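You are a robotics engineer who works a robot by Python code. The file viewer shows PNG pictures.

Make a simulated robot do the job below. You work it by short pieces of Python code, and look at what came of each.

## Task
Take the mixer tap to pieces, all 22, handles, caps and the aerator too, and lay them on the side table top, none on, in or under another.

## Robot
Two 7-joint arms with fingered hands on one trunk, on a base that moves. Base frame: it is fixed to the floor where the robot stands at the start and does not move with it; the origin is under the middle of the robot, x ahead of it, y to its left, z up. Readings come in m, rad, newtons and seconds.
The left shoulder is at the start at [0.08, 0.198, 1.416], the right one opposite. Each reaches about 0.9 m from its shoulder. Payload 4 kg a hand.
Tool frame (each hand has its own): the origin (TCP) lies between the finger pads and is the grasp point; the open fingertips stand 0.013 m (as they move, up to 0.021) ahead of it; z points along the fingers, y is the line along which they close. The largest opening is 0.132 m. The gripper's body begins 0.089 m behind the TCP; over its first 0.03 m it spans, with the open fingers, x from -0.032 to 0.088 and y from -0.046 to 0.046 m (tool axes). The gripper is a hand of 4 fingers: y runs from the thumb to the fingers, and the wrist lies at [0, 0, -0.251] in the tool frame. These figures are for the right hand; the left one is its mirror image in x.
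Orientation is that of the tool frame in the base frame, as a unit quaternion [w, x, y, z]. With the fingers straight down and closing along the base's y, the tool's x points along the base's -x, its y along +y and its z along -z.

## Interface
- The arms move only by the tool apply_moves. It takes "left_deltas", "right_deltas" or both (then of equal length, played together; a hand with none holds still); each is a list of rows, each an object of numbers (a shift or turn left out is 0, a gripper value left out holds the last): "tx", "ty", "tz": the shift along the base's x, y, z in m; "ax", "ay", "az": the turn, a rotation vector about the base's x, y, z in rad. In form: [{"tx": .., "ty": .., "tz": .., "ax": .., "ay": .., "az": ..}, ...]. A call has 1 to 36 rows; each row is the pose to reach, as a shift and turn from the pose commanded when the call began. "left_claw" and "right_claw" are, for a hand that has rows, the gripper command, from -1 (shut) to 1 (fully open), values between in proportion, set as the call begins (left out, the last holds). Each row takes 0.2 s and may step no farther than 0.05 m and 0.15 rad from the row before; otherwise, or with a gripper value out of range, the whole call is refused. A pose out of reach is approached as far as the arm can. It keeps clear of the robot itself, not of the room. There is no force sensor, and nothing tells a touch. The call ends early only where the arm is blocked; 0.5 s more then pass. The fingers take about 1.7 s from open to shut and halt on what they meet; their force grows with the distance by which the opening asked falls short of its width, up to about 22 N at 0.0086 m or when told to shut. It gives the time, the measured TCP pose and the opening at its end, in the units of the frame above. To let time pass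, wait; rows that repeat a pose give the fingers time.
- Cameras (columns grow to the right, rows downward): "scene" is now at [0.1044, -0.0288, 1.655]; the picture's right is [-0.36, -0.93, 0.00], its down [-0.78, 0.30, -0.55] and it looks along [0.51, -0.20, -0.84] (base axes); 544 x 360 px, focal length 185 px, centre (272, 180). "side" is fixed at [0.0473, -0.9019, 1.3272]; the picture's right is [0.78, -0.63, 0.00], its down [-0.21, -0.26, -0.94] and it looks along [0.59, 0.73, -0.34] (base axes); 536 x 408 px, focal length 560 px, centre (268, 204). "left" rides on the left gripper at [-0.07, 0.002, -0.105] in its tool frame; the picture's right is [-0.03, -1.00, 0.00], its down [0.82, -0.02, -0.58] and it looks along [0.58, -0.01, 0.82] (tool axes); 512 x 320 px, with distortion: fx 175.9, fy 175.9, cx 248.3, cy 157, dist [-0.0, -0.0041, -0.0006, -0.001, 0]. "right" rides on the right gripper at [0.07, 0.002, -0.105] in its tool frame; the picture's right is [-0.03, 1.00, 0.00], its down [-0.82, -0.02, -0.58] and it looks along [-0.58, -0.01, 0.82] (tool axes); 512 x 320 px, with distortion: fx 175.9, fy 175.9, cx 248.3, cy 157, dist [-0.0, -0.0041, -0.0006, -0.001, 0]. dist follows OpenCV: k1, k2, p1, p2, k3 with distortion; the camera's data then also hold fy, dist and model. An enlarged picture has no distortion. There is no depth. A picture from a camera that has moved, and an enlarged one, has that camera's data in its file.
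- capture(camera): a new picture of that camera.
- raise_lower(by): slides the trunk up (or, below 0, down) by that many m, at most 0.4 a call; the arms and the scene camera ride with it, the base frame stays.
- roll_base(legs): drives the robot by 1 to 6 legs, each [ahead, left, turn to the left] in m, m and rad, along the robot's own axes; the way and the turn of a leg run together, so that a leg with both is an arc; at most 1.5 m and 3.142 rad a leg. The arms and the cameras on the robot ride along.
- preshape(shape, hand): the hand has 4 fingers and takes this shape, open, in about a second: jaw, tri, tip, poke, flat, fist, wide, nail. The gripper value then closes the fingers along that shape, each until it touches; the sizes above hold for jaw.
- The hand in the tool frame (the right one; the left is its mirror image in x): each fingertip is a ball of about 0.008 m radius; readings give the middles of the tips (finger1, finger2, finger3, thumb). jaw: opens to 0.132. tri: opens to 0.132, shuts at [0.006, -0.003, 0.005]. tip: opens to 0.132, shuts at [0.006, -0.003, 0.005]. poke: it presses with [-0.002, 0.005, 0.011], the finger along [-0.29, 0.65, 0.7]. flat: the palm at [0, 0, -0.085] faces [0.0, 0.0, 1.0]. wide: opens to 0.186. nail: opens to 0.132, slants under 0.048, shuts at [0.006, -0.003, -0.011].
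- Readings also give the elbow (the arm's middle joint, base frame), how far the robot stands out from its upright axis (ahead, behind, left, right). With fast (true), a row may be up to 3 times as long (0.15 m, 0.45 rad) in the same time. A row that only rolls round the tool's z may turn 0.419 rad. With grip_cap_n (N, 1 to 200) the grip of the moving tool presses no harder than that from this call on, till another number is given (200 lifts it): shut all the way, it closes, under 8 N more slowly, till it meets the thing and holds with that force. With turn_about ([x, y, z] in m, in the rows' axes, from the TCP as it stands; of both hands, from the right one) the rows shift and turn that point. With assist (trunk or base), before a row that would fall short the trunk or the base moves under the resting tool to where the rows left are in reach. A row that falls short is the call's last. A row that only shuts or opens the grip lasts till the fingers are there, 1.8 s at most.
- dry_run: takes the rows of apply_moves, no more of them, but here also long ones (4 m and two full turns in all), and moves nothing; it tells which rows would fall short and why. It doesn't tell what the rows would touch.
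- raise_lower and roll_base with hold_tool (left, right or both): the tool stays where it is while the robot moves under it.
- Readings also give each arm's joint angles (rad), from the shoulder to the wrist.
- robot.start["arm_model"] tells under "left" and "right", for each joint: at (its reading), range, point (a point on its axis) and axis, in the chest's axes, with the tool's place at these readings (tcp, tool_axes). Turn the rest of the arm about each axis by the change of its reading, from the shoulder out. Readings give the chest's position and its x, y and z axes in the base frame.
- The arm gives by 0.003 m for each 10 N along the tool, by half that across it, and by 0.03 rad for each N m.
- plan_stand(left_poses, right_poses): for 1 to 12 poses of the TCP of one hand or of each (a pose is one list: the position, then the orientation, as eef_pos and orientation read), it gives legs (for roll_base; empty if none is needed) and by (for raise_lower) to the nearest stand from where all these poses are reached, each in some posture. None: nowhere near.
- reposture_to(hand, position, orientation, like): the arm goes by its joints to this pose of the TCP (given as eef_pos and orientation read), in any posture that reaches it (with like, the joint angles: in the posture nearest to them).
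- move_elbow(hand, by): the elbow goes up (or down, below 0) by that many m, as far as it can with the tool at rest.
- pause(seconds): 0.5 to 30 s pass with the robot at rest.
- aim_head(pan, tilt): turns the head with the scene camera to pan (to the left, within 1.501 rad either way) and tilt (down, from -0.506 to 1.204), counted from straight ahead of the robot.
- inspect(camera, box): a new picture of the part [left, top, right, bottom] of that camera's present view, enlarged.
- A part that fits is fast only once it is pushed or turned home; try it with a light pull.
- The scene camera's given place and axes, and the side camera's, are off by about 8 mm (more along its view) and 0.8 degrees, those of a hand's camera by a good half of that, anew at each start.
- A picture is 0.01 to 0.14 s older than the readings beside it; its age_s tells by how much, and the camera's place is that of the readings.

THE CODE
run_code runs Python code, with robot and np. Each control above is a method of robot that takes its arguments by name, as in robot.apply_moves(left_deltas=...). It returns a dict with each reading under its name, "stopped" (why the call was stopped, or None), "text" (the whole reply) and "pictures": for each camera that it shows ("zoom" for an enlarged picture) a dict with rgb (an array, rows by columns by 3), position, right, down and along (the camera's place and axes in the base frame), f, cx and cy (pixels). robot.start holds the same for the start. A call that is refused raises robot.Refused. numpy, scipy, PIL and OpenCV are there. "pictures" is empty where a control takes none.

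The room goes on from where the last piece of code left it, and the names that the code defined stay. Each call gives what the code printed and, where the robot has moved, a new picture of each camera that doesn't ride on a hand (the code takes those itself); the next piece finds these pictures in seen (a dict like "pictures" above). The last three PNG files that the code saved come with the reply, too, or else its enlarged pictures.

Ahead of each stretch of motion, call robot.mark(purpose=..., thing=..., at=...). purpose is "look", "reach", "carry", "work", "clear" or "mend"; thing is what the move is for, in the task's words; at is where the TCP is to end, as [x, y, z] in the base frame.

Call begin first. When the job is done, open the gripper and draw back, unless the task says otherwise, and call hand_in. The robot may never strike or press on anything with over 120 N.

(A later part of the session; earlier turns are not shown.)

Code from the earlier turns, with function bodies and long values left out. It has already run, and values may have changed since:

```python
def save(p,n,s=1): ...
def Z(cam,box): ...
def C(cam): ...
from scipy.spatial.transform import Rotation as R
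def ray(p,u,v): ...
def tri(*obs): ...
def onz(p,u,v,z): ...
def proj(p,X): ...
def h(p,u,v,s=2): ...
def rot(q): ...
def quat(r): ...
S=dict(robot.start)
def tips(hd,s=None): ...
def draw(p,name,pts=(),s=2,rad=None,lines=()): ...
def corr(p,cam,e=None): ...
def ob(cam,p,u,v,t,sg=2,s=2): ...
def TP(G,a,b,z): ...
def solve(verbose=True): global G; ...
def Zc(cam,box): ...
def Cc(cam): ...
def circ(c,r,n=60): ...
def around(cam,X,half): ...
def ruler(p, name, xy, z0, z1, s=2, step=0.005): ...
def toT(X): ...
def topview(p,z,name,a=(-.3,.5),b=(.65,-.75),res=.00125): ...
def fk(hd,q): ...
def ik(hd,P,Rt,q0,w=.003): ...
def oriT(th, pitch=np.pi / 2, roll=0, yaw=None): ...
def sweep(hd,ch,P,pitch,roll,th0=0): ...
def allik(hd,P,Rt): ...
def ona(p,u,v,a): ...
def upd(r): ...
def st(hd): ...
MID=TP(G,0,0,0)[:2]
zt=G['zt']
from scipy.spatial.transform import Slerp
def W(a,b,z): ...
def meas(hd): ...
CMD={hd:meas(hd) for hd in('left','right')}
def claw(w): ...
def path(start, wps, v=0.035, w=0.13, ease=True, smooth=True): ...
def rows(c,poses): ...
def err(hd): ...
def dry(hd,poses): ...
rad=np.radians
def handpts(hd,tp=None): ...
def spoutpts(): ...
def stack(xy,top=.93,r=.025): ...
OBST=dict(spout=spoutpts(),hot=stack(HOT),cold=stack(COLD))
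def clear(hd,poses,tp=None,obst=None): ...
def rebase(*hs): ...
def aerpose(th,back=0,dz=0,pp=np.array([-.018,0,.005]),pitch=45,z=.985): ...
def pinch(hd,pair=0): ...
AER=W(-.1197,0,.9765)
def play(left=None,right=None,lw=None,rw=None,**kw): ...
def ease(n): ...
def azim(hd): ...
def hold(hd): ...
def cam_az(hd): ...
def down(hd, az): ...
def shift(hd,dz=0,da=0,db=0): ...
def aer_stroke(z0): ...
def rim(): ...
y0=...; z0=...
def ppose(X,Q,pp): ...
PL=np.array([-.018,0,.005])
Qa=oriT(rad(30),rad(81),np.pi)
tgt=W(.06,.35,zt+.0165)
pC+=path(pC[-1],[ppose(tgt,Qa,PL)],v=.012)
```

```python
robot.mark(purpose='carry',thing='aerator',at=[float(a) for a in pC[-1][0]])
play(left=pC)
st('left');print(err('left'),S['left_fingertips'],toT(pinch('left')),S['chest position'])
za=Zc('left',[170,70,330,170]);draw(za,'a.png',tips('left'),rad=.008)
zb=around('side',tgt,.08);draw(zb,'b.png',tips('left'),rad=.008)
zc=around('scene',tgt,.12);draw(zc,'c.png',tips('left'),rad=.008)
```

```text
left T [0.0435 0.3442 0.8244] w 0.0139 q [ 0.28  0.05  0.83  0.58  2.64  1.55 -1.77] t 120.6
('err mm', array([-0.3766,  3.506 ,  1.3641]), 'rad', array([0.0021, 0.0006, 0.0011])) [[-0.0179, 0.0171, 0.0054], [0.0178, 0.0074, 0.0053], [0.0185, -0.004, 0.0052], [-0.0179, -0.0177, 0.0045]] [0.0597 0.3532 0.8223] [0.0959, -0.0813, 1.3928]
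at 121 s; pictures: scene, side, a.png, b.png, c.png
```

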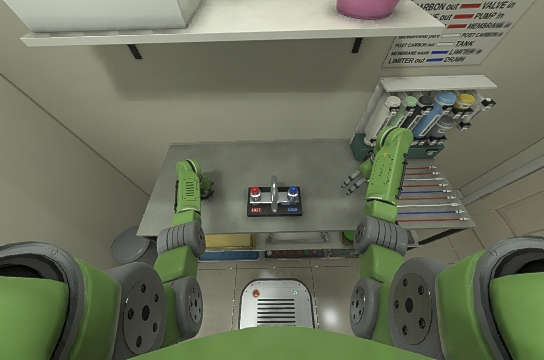

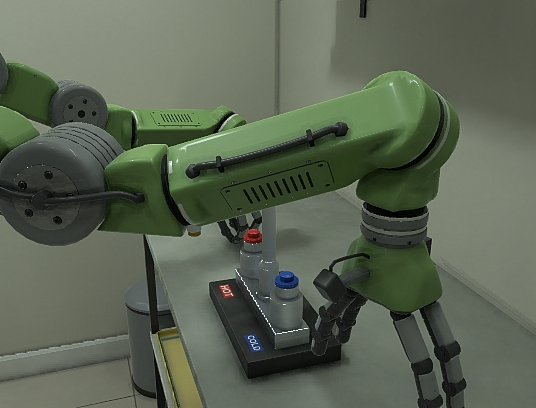

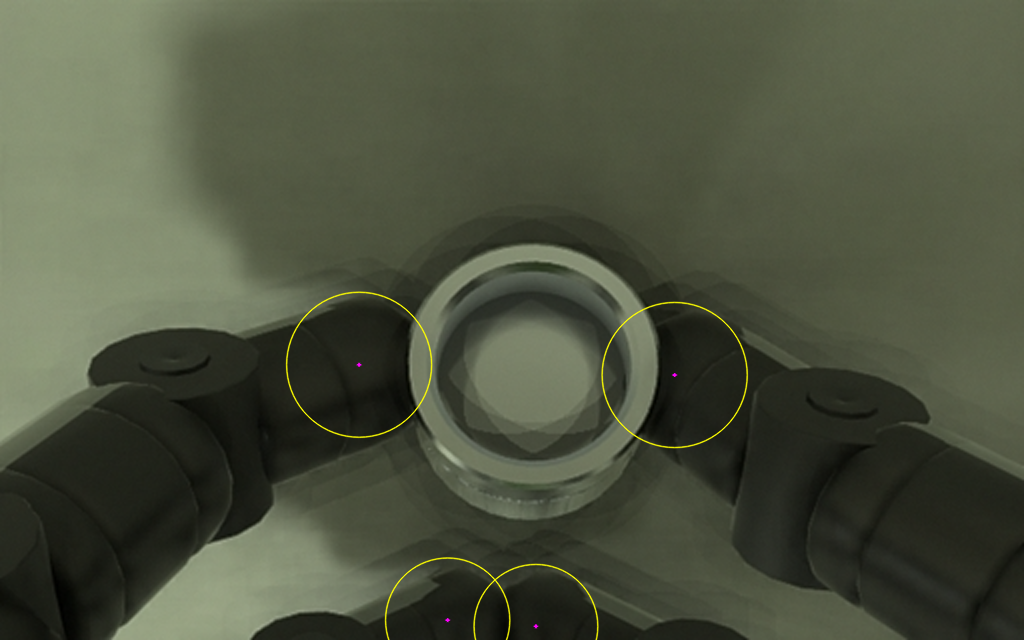

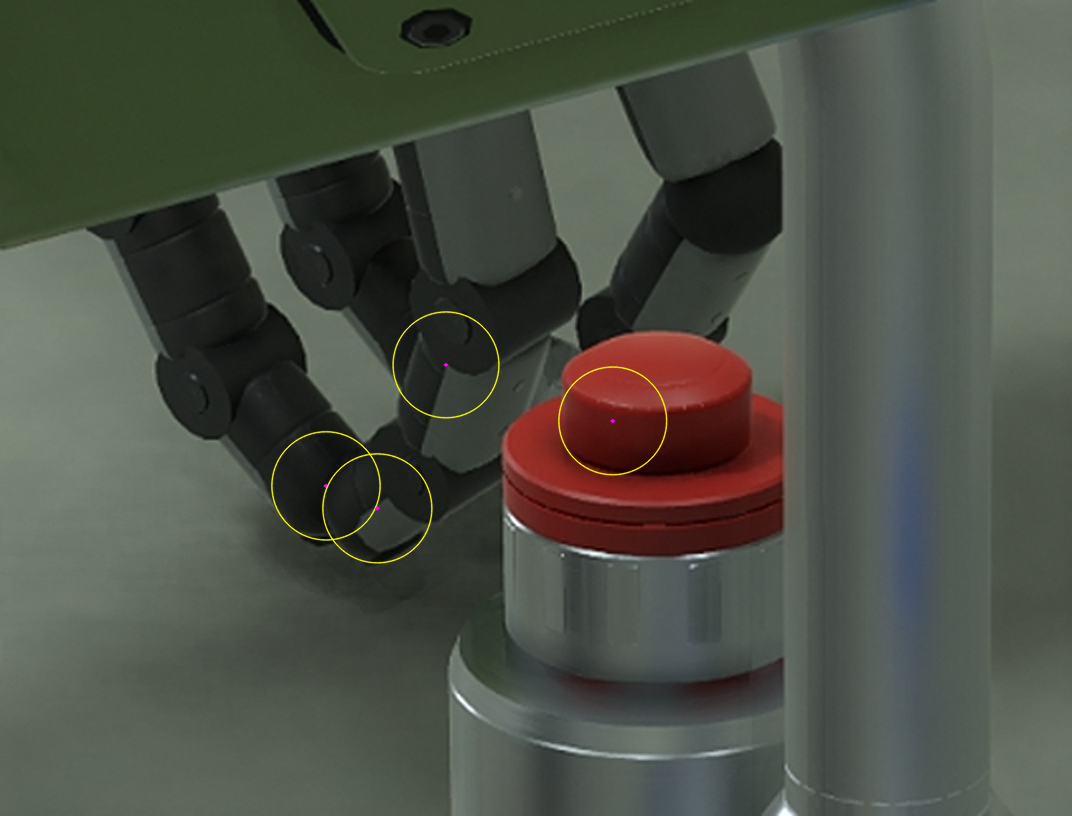

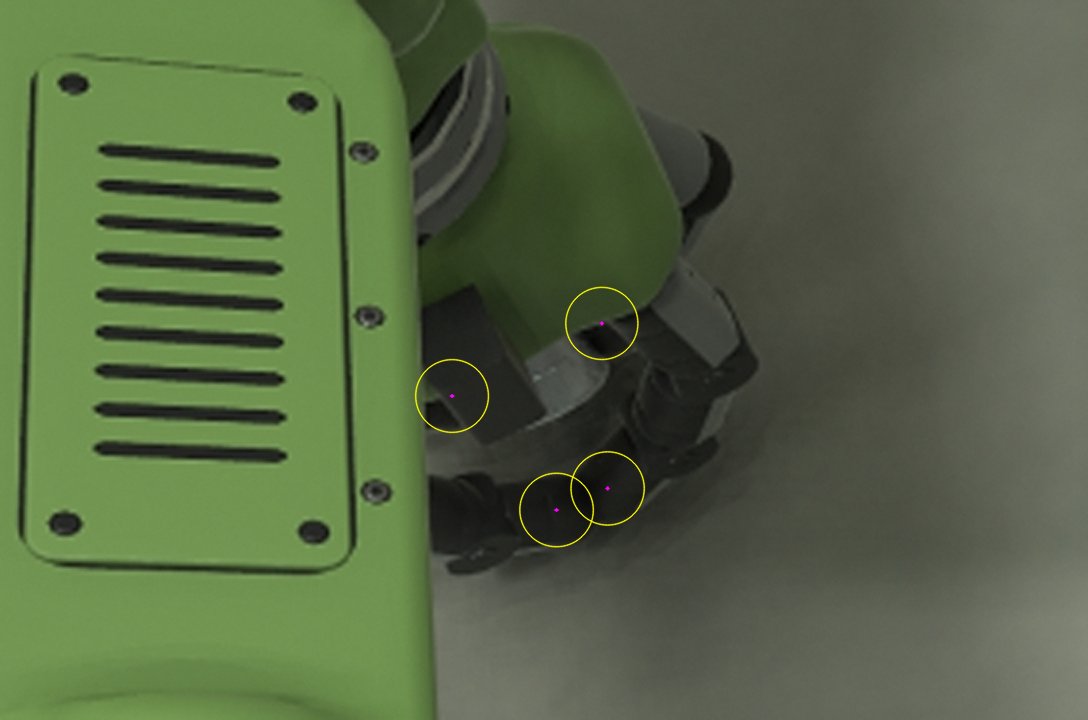

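```python
play(left=[shift('left',-.0035)])
print(err('left'),toT(pinch('left')))
robot.mark(purpose='clear',thing='aerator',at=[float(a) for a in shift('left',.06)[0]])
play(left=hold('left'),lw=.046)
print(err('left'),S['left_fingertips'])
play(left=path(CMD['left'],[shift('left',.06)],v=.03))
za=Zc('left',[170,40,330,140]);draw(za,'a.png',[],lines=[circ(W(.055,.35,zt),.0135),circ(W(.055,.35,zt+.017),.0135)])
st('left')
```

```text
('err mm', array([-0.8727,  1.4852,  1.3641]), 'rad', array([ 0.0003, -0.0015,  0.0009])) [0.0592 0.3512 0.8188]
('err mm', array([-0.8727,  1.4852,  1.5641]), 'rad', array([ 0.0003, -0.0015,  0.0009])) [[-0.0178, 0.0312, 0.0053], [0.0174, 0.0311, 0.0051], [0.0177, -0.031, 0.0055], [-0.0179, -0.0313, 0.0055]]
left T [0.0428 0.3418 0.8798] w 0.0463 q [ 0.28 -0.03  1.    0.63  2.57  1.74 -1.85] t 124.2
at 124 s; pictures: scene, side, a.png
```

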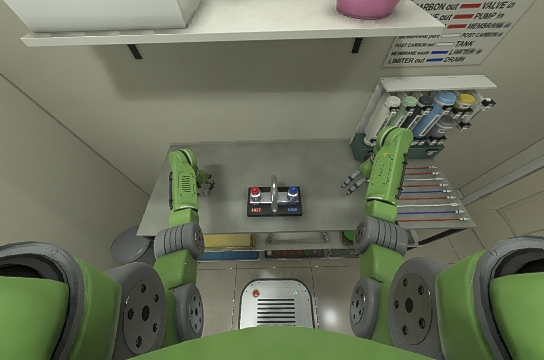

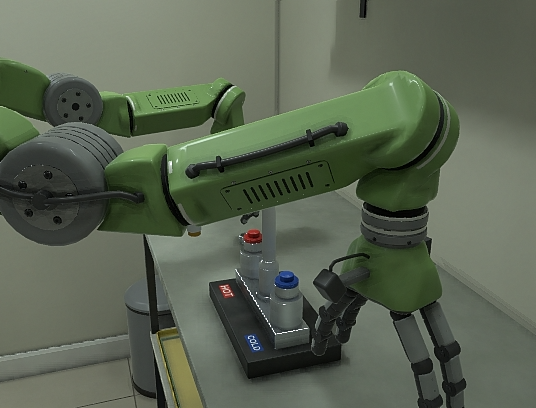

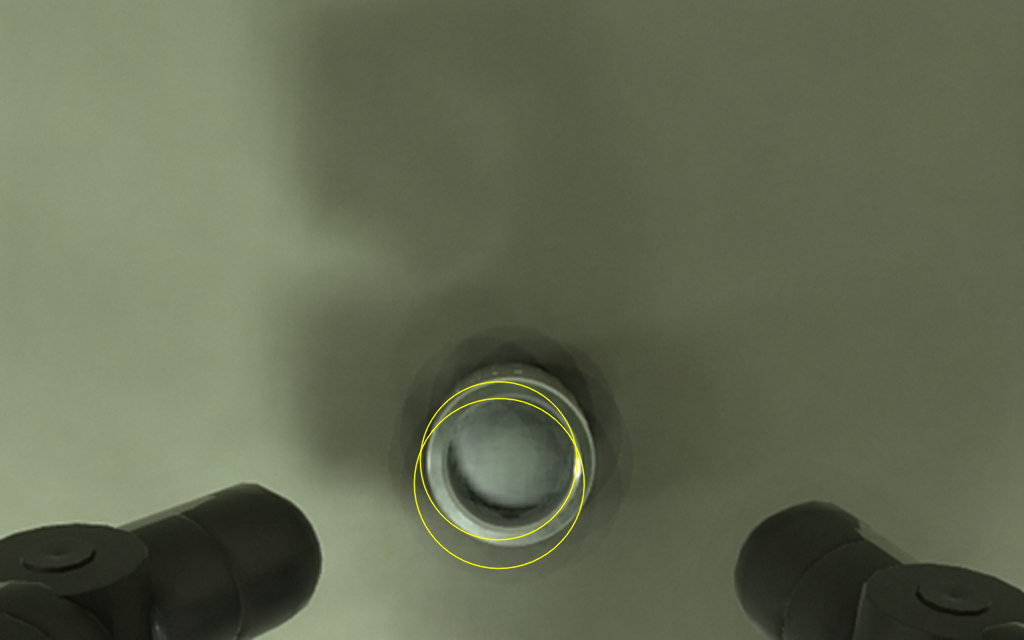

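```python
PLACED={'aerator':(.058,.35,.0135,.017)}
def chest():
    return np.array(S['chest position']),np.array(S['chest axes']).T if False else R.from_euler('z',S['robot x, y, heading'][2]).as_matrix()
def fkw(hd,q):
    c,M=chest();p,Rm,pts=fk(hd,q);return c+M@p,R.from_matrix(M@Rm),c+pts@M.T
def ikw(hd,pose,q0):
    c,M=chest();return ik(hd,M.T@(pose[0]-c),M.T@pose[1].as_matrix(),np.array(q0))
q0=np.array(S['left_joint angles']);print(toT(fkw('left',q0)[0]),toT(meas('left')[0]))
Qs=oriT(rad(-90),0,np.pi)
pre=(W(0,.075,.995),Qs)
for like in ([.12,.31,.3,.57,2.22,-2.07,.31],[.12,.29,.43,.41,-2.32,2.07,2.0]):
    q1,e=ikw('left',pre,like);print(q1,e)
    ps_=[fkw('left',q0+(q1-q0)*u)[:2] for u in np.linspace(0,1,13)]
    print(np.array([toT(p[0]) for p in ps_]).round(3).tolist(),clear('left',ps_))
```

```text
[0.0429 0.3434 0.885 ] [0.0428 0.3418 0.8798]
[ 0.2882  0.2446  0.4247  0.5944  2.3478 -2.3386  0.5492] 3.337724348912869e-05
[[0.043, 0.343, 0.885], [0.089, 0.393, 0.893], [0.137, 0.427, 0.917], [0.183, 0.439, 0.954], [0.221, 0.43, 0.996], [0.248, 0.4, 1.038], [0.259, 0.352, 1.074], [0.253, 0.293, 1.098], [0.228, 0.229, 1.108], [0.187, 0.169, 1.101], [0.132, 0.119, 1.078], [0.067, 0.087, 1.042], [0.0, 0.075, 0.995]] [ 64  66  87 123 165 204 205 191 178 162 121  63  38]
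[ 0.2882  0.2267  0.5072  0.5004 -2.5326  2.3338  1.9299] 2.6664433525920696e-05
[[0.043, 0.343, 0.885], [0.001, 0.433, 0.894], [-0.034, 0.507, 0.941], [-0.056, 0.554, 1.016], [-0.062, 0.566, 1.103], [-0.051, 0.541, 1.188], [-0.028, 0.483, 1.253], [0.001, 0.402, 1.289], [0.029, 0.309, 1.288], [0.047, 0.218, 1.25], [0.049, 0.142, 1.18], [0.033, 0.092, 1.091], [0.0, 0.075, 0.995]] [ 64  62 101 175 204 195 190 177 165 156 139  63  38]
at 124 s; pictures: none, as the robot has not moved
```

```python
q1,e=ikw('left',pre,[.12,.31,.3,.57,2.22,-2.07,.31])
qm=np.array([.28,-.12,.8,.85,2.45,-.55,-.5])
ps_=[fkw('left',q0+(qm-q0)*u)[:2] for u in np.linspace(0,1,7)]+[fkw('left',qm+(q1-qm)*u)[:2] for u in np.linspace(0,1,7)]
print(np.array([toT(p[0]) for p in ps_]).round(3).tolist(),clear('left',ps_))
Pm,Qm,_=fkw('left',qm)
robot.mark(purpose='reach',thing='spout',at=[float(a) for a in W(0,.005,.988)])
r=upd(robot.reposture_to(hand='left',position=[float(a) for a in Pm],orientation=[float(a) for a in quat(Qm)],like=[float(a) for a in qm]))
st('left')
if S['left_joint angles'][5]<0 and not r.get('stopped'):
    r=upd(robot.reposture_to(hand='left',position=[float(a) for a in pre[0]],orientation=[float(a) for a in quat(pre[1])],like=[float(a) for a in q1]))
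    st('left')
rebase('left')
za=Zc('left',[100,20,400,208]);draw(za,'a.png',[W(0,0,z) for z in(.93,.97,1.006)])
```

```text
[[0.043, 0.343, 0.885], [0.092, 0.397, 0.9], [0.141, 0.429, 0.938], [0.183, 0.433, 0.991], [0.211, 0.409, 1.049], [0.22, 0.36, 1.101], [0.207, 0.294, 1.139], [0.207, 0.294, 1.139], [0.198, 0.241, 1.14], [0.177, 0.188, 1.13], [0.144, 0.141, 1.108], [0.101, 0.105, 1.077], [0.052, 0.082, 1.038], [0.0, 0.075, 0.995]] [ 64  73 107 160 214 208 203 203 193 174 143 101  53  38]
left T [0.2075 0.2936 1.1398] w 0.0459 q [ 0.28 -0.15  0.89  0.78  2.48 -0.56 -0.53] t 127.3
left T [0.0009 0.0749 0.9942] w 0.0459 q [ 0.29  0.21  0.55  0.47  2.34 -2.33  0.51] t 129.8
at 130 s; pictures: scene, side, a.png
```

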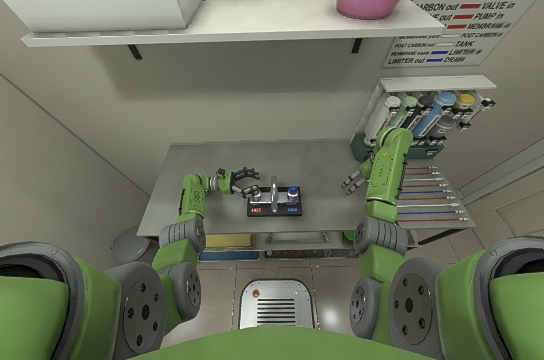

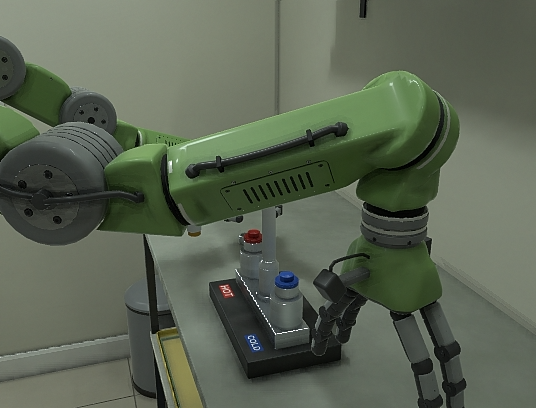

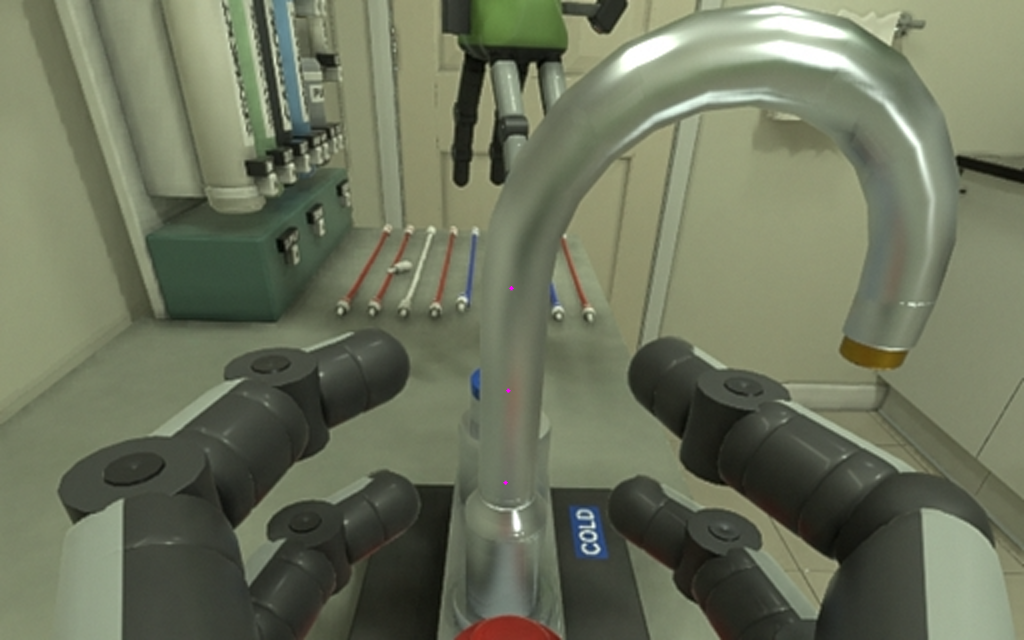

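```python
gp=(W(-.0004,.004,.988),Qs)
pp_=path(CMD['left'],[gp],v=.025);dry('left',pp_+[(gp[0]+[0,0,.1],Qs)])
play(left=pp_)
print(err('left'))
play(left=hold('left')*2,lw=0,grip_cap_n=200)
print(err('left'),S['left_fingertips'])
zb0=around('side',np.r_[MID,.88],.075);save(zb0,'a.png',2)
robot.mark(purpose='work',thing='spout',at=[float(a) for a in gp[0]+[0,0,.07]])
play(left=[shift('left',d) for d in(.002,.004,.006,.008)])
print(err('left'),S['left_fingertips'])
zb=around('side',np.r_[MID,.88],.075);save(zb,'b.png',2)
```

```text
every row is in reach
left fingertips at the last pose, as now bent (base frame): [[0.6, -0.28, 1.107], [0.6, -0.28, 1.071], [0.542, -0.257, 1.071], [0.542, -0.257, 1.107]]
('err mm', array([0.4653, 0.1438, 1.6   ]), 'rad', array([-0.    , -0.    , -0.0021]))
('err mm', array([ 0.2756, -0.4677,  1.4   ]), 'rad', array([-0.002 ,  0.0004, -0.0024])) [[-0.0185, 0.0161, 0.0039], [0.0183, 0.0146, 0.0041], [0.0187, -0.0148, 0.0042], [-0.0182, -0.0148, 0.005]]
('err mm', array([ 0.0529, -0.4477,  1.2   ]), 'rad', array([-0.0004, -0.002 , -0.0001])) [[-0.0184, 0.0138, 0.0023], [0.0178, 0.0142, 0.0044], [0.0184, -0.012, 0.0029], [-0.0182, -0.0127, 0.0034]]
at 134 s; pictures: scene, side, a.png, b.png
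```

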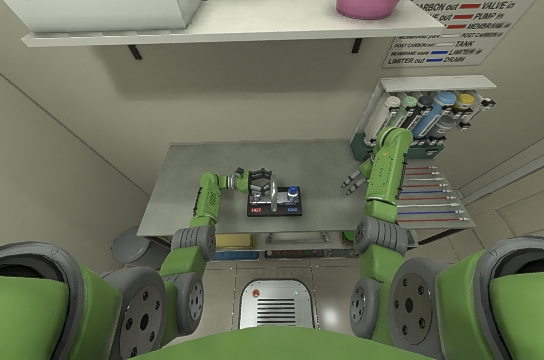

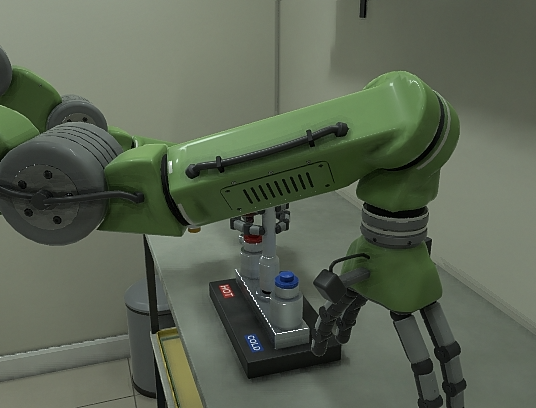

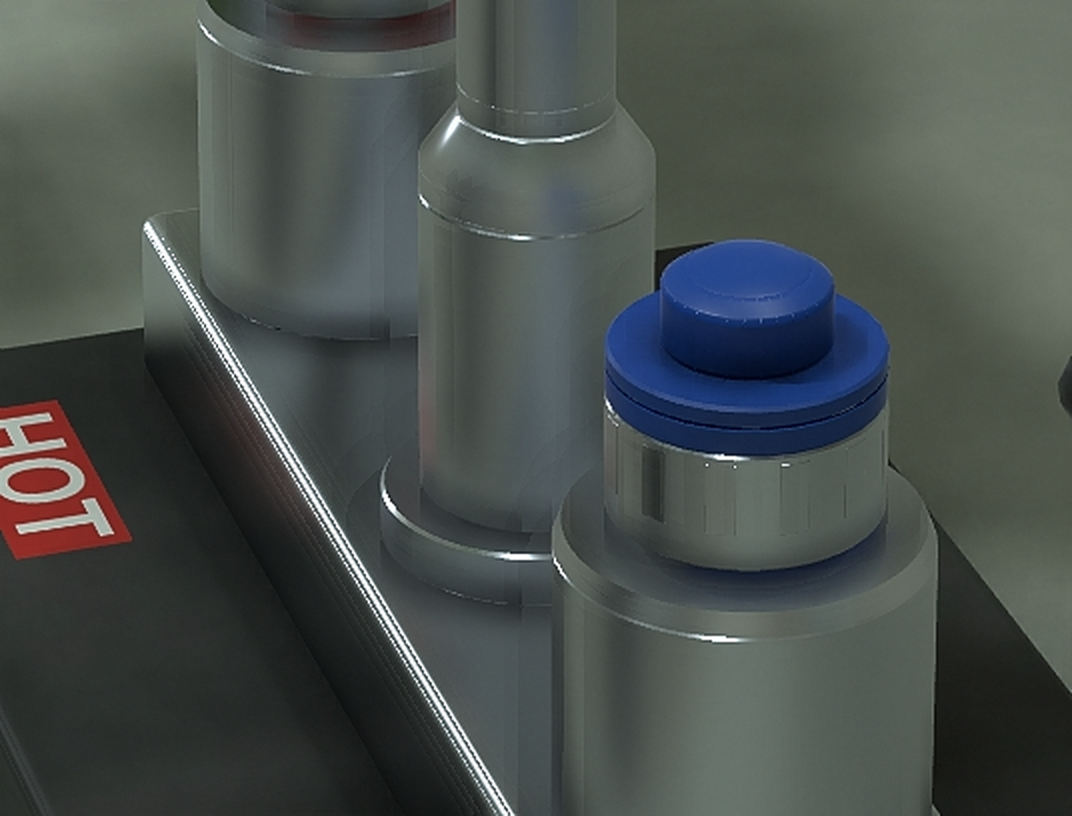

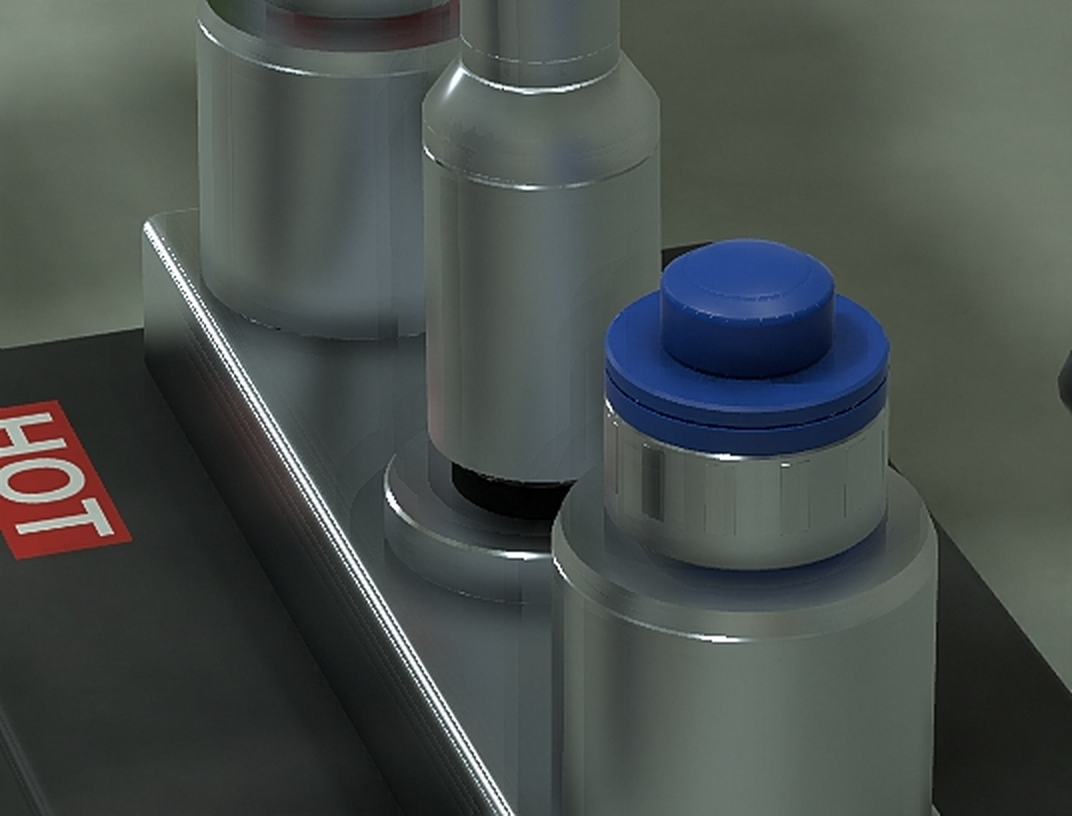

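```python
za=Zc('left',[150,90,350,215]);draw(za,'a.png',tips('left'),rad=.008)
play(left=[shift('left',d) for d in np.arange(.006,.0601,.009)])
print(err('left'),S['left_fingertips'])
zb=around('side',np.r_[MID,.895],.075);save(zb,'b.png',2)
za=Zc('left',[100,20,400,208]);draw(za,'c.png',tips('left'),rad=.008)
```

```text
('err mm', array([-0.5457, -1.1123,  1.    ]), 'rad', array([ 0.0008, -0.0012, -0.0013])) [[-0.0184, 0.0138, 0.0023], [0.0178, 0.0142, 0.0044], [0.0184, -0.012, 0.0029], [-0.0182, -0.0127, 0.0034]]
at 136 s; pictures: scene, side, a.png, b.png, c.png
```

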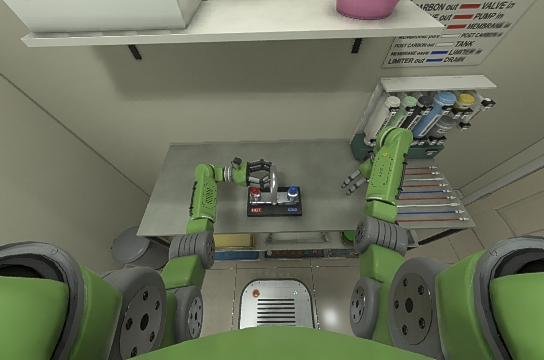

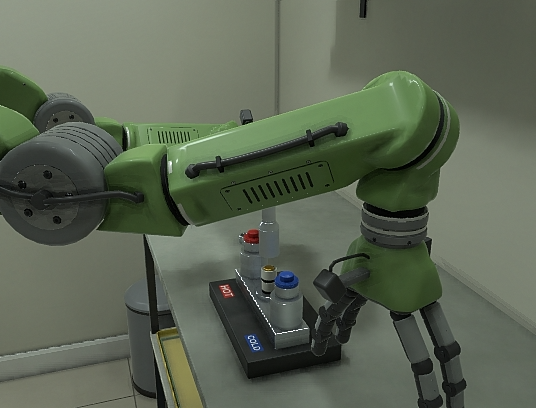

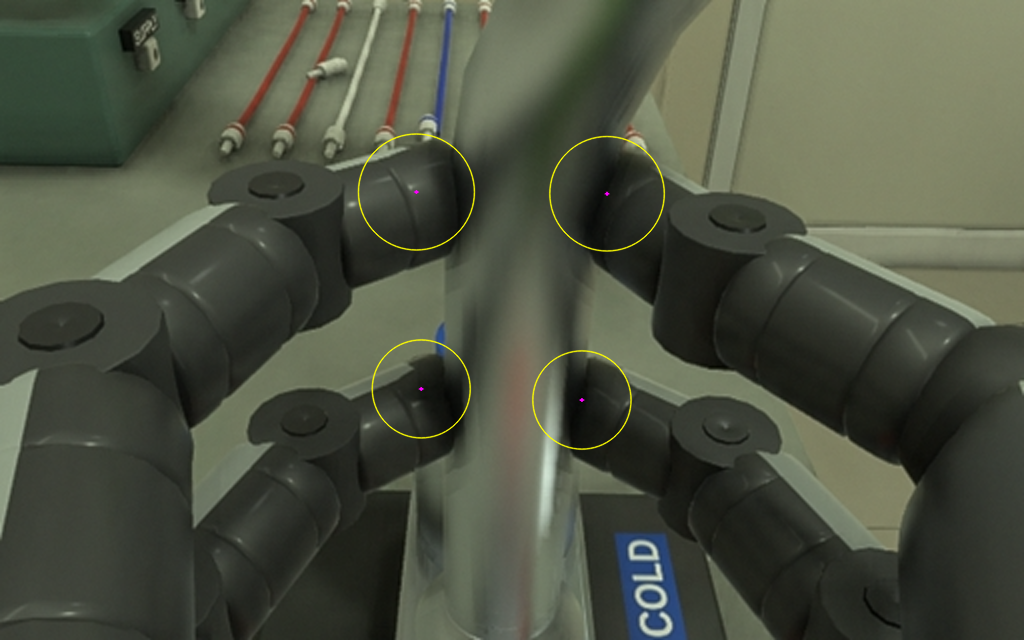

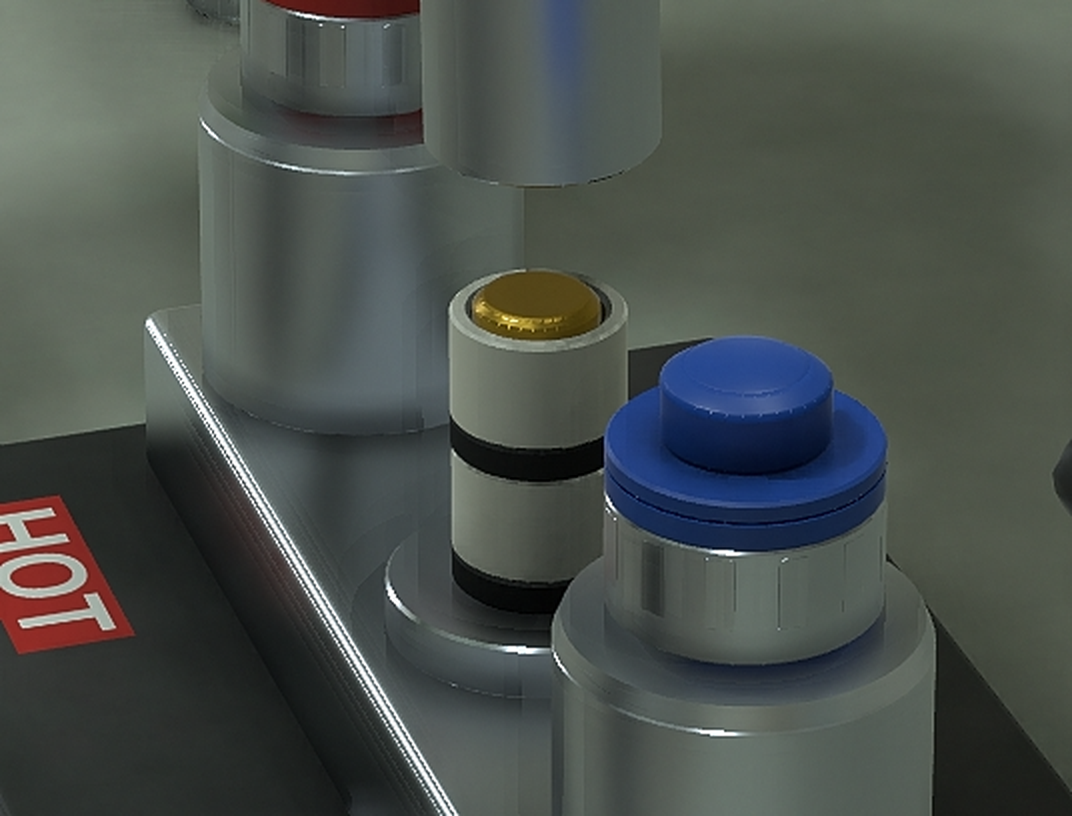

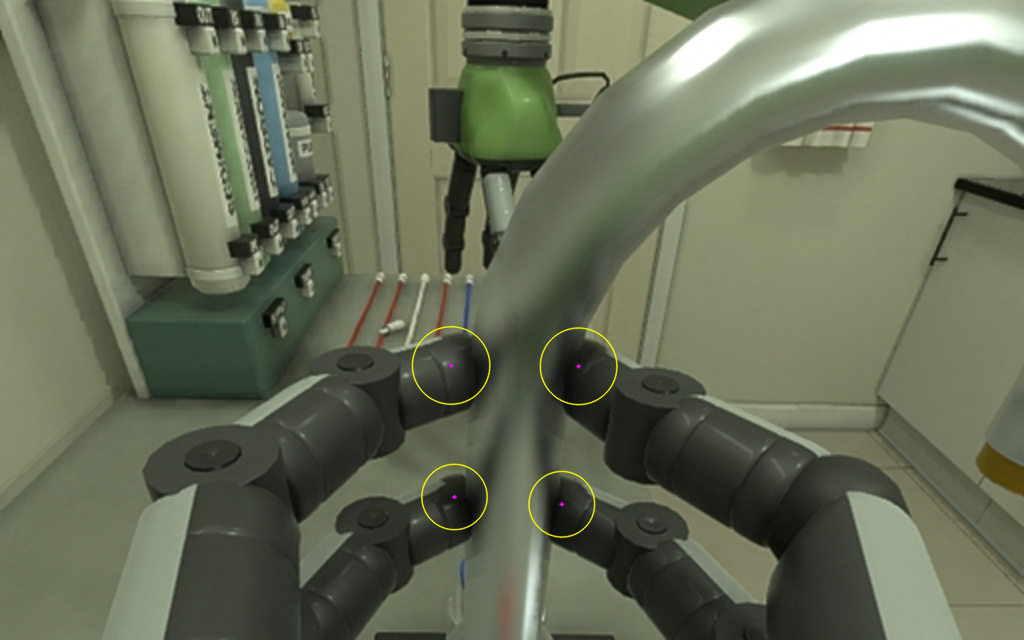

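```python
SP=OBST.pop('spout');SP=SP[SP[:,2]>.868]
SPt=np.c_[Qs.inv().apply(SP[:,:3]-(gp[0]+[0,0,.0013])),SP[:,3]]
OBST['mid']=stack(MID,.915,.021)
def placed_obst(): return np.array([np.r_[W(a,b,zt+z),r] for a,b,r,hh in PLACED.values() for z in np.arange(hh-r*.5,-r,-.008)])
def loadclear(poses,L):
    O=np.vstack(list(OBST.values())+[placed_obst()]);out=[]
    for P,Q in poses:
        X=P+Q.apply(L[:,:3]);D=np.linalg.norm(X[:,None]-O[None,:,:3],axis=2)-L[:,3:4]-O[None,:,3]
        out.append(min(D.min(),(X[:,2]-L[:,3]).min()-zt))
    return np.round(np.array(out)*1000).astype(int)
Qf=down('left',180)*R.from_rotvec([0,rad(1.3),0])
if Qf.apply([1,0,0])[2]<0: Qf=down('left',180)*R.from_rotvec([0,-rad(1.3),0])
PS=np.array([0,0,.004]);tS=W(-.005,.45,zt+.0175)
mid=Slerp([0,1],R.concatenate([Qs,Qf]))
pD=path(CMD['left'],[(W(0,.02,1.085),Qs),(W(-.01,.17,1.07),mid(.3)),(W(-.01,.36,.96),mid(.78)),ppose(tS+[0,0,.035],Qf,PS)])
pD+=path(pD[-1],[ppose(tS,Qf,PS)],v=.012)
print(len(pD),clear('left',pD),loadclear(pD,SPt));dry('left',pD)
X=pD[-1][0]+pD[-1][1].apply(SPt[:,:3]);XT=np.array([toT(x) for x in X]);print(XT.min(0),XT.max(0))
```

```text
23 [102 119 117 113 116 126 136 146 157 168 180 176 160 144 126 104  80  55
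  45  38  26  14  10] [ 14  30  12  18  45  77 107 130 136 122 111 102  97  93  88  81  65  47
  38  31  19   8   3]
left hand would fall short: row 6, 7, 8, 9, 10, 11, 12, 13, 14, 15 (row 6: joint 4, 6 at its end (1 is at the shoulder); short by 0.02 m and 0.087 rad; another posture of the arm reaches the last pose; with assist the robot looks for a place from which the rows are in reach)
left fingertips at the last pose, as now bent (base frame): [[0.71, 0.148, 0.823], [0.743, 0.134, 0.823], [0.753, 0.158, 0.824], [0.72, 0.172, 0.822]]
[-0.0861  0.4496  0.8201] [0.1143 0.5706 0.8246]
at 136 s; pictures: scene, side
```

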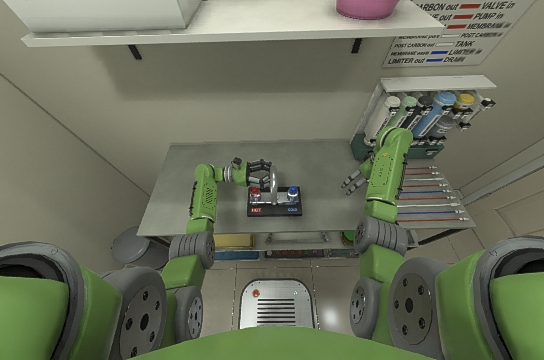

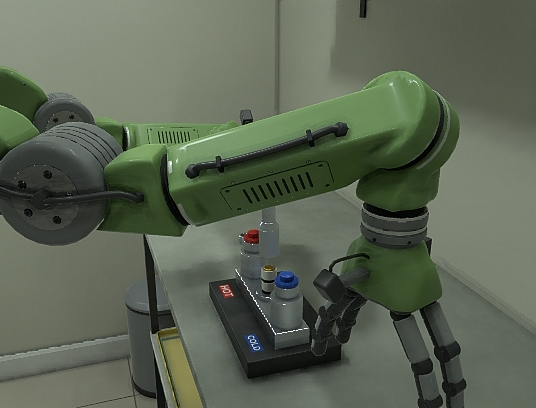

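```python
def qq(th,p,ro): return oriT(rad(th),rad(p),np.pi+rad(ro))
print((qq(-90,90,90)*down('left',180).inv()).magnitude(),(qq(-90,90,-90)*down('left',180).inv()).magnitude())
sg=1 if (qq(-90,90,90)*down('left',180).inv()).magnitude()<.1 else -1
pD=path(CMD['left'],[(W(-.002,.02,1.085),qq(-88,3,0)),(W(-.025,.13,1.06),qq(-80,30,sg*12)),(W(-.025,.27,.99),qq(-75,62,sg*50)),(W(-.015,.39,.92),qq(-85,85,sg*85)),ppose(tS+[0,0,.035],Qf,PS)])
pD+=path(pD[-1],[ppose(tS,Qf,PS)],v=.012)
print(len(pD),clear('left',pD),loadclear(pD,SPt));dry('left',pD)
```

```text
1.40800392603812e-16 3.141592653589793
26 [104 124 116 108 106 109 115 123 131 136 143 153 156 149 142 134 125 115
 101  79  54  45  38  26  14  10] [ 15  24   7  21  54  82 102 119 123 113 107 107 104 103 102 100  95  89
  83  68  47  38  31  19   8   3]
every row is in reach
left fingertips at the last pose, as now bent (base frame): [[0.71, 0.148, 0.823], [0.743, 0.134, 0.823], [0.753, 0.158, 0.824], [0.72, 0.172, 0.822]]
at 136 s; pictures: scene, side
```

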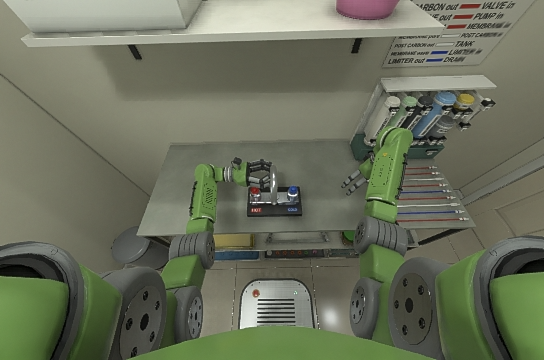

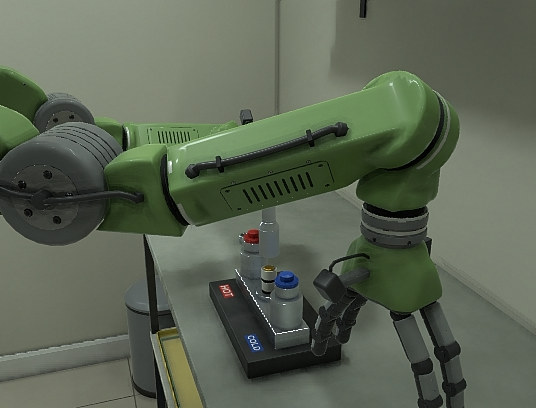

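```python
pD=path(CMD['left'],[(W(-.002,.02,1.098),qq(-88,3,0)),(W(-.025,.13,1.075),qq(-80,30,sg*12)),(W(-.025,.27,.995),qq(-75,62,sg*50)),(W(-.015,.39,.92),qq(-85,85,sg*85)),ppose(tS+[0,0,.02],Qf,PS)])
print(loadclear(pD,SPt))
robot.mark(purpose='carry',thing='spout',at=[float(a) for a in ppose(tS,Qf,PS)[0]])
play(left=pD)
st('left');print(err('left'),S['left_fingertips'])
P,Q=meas('left');X=P+Q.apply(SPt[:,:3])
zb=around('side',X.mean(0),.2);draw(zb,'a.png',[],lines=[X])
zc=around('scene',X.mean(0),.22);draw(zc,'b.png',[],lines=[X])
za=Zc('left',[0,0,512,320]);draw(za,'c.png',[],lines=[X])
```

```text
[ 15  42  24  24  48  79 102 119 132 126 116 112 110 107 106 104 100  95
  88  79  57  33  23]
left T [-0.0059  0.4501  0.8487] w 0.0162 q [ 0.54  0.38  0.18  1.07  0.66 -1.97 -1.47] t 141.6
('err mm', array([-0.8385,  0.0661,  2.7877]), 'rad', array([-0.0005, -0.0037, -0.0024])) [[-0.0184, 0.0138, 0.0023], [0.0185, 0.0133, 0.0038], [0.018, -0.0131, 0.0026], [-0.0182, -0.0127, 0.0034]]
at 142 s; pictures: scene, side, a.png, b.png, c.png
```

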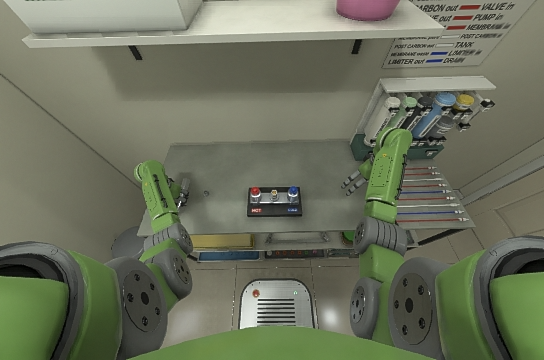

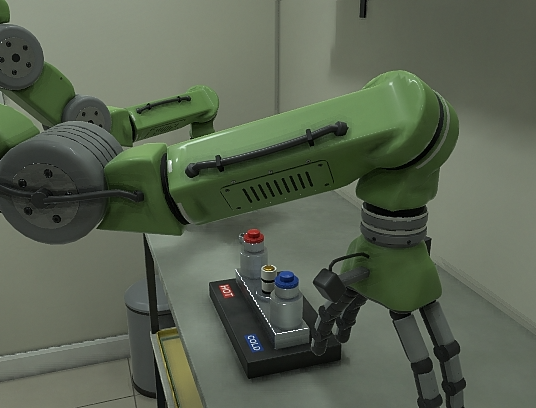

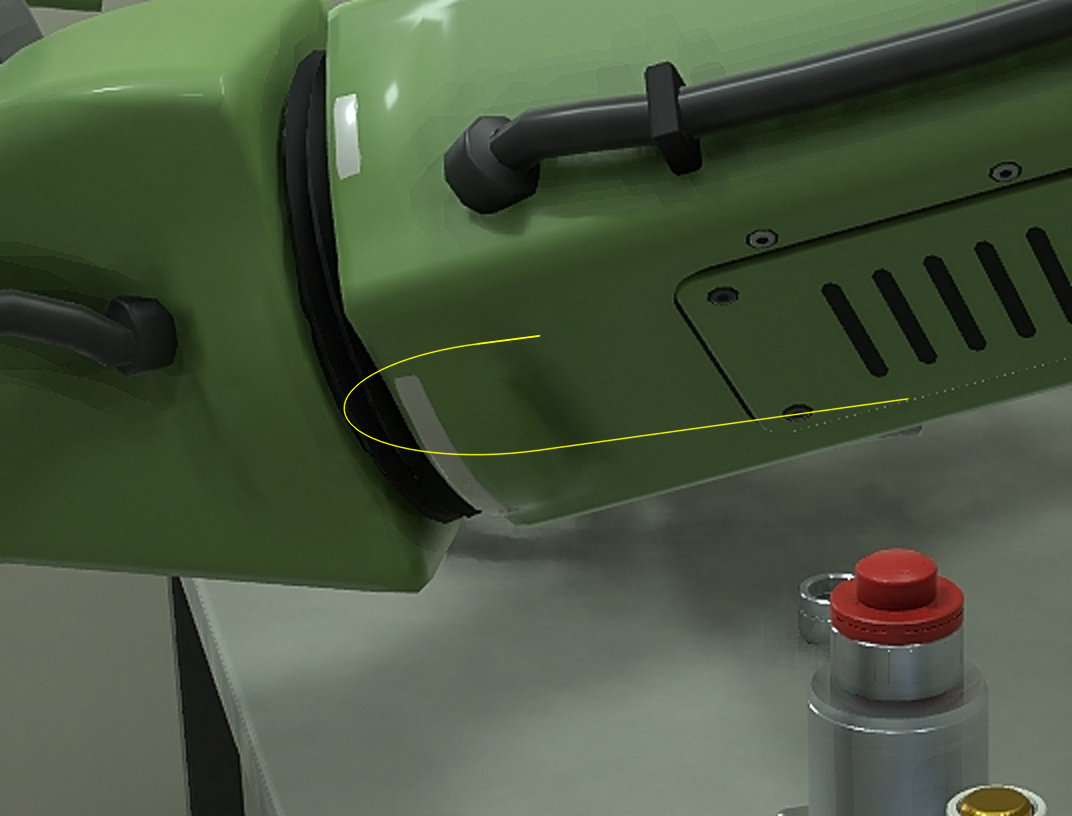

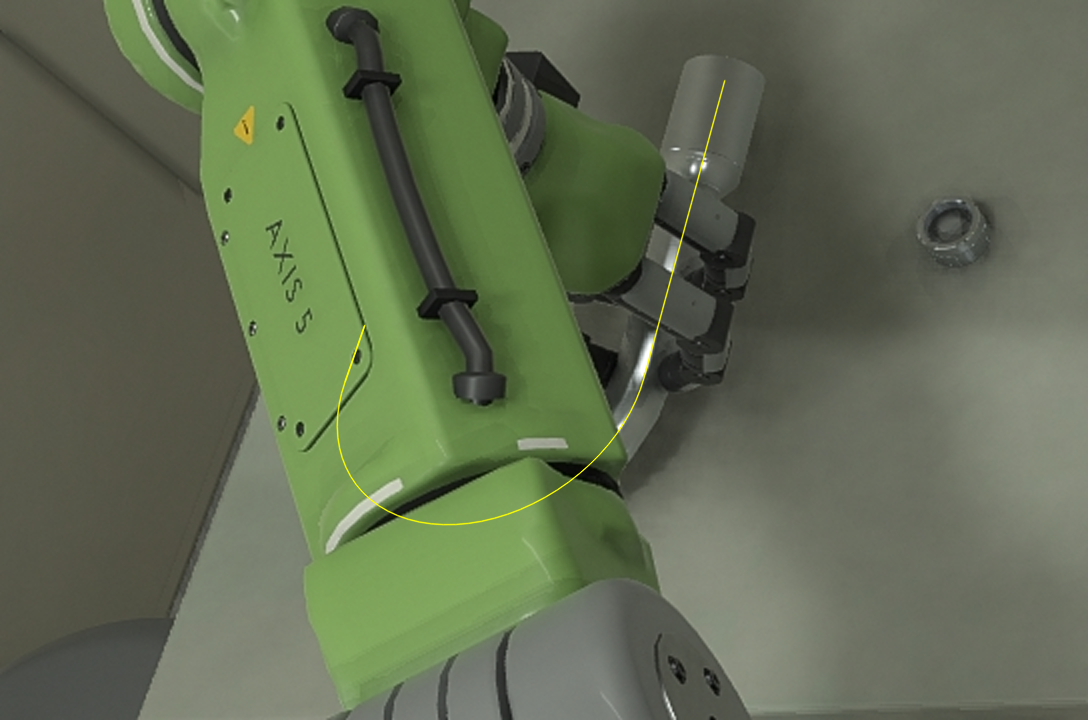

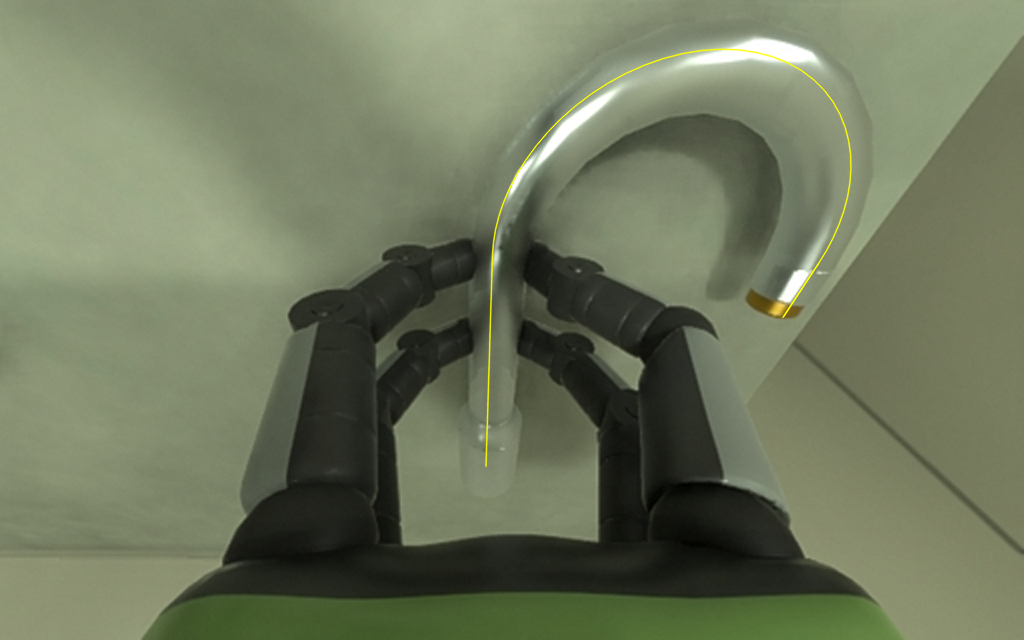

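```python
rebase('left')
play(left=path(CMD['left'],[ppose(W(-.005,.45,zt+.013),Qf,PS)],v=.011))
print(err('left'),toT(meas('left')[0]))
robot.mark(purpose='clear',thing='spout',at=[float(a) for a in shift('left',.06)[0]])
play(left=hold('left'),lw=.04)
print(err('left'),S['left_fingertips'])
play(left=path(CMD['left'],[shift('left',.06)],v=.03))
za=Zc('left',[0,0,512,320]);save(za,'a.png',2)
PLACED['spout1']=(.09,.45,.016,.032);PLACED['spout2']=(.03,.45,.012,.024);PLACED['spout3']=(-.03,.45,.012,.024)
zb=around('side',np.r_[MID,.885],.055);ruler(zb,'b.png',MID,.855,.92)
zc=around('scene',np.r_[MID,.885],.11);save(zc,'c.png',2)
```

```text
('err mm', array([-0.1998,  1.1761, -2.7123]), 'rad', array([ 0.0019, -0.0021, -0.0004])) [-0.0053  0.4512  0.8187]
('err mm', array([-0.0702,  1.1195, -3.0123]), 'rad', array([ 0.0062, -0.0009, -0.0024])) [[-0.0183, 0.0275, 0.0052], [0.0178, 0.0272, 0.0054], [0.0176, -0.0273, 0.0052], [-0.0176, -0.0265, 0.0052]]
at 145 s; pictures: scene, side, a.png, b.png, c.png
```

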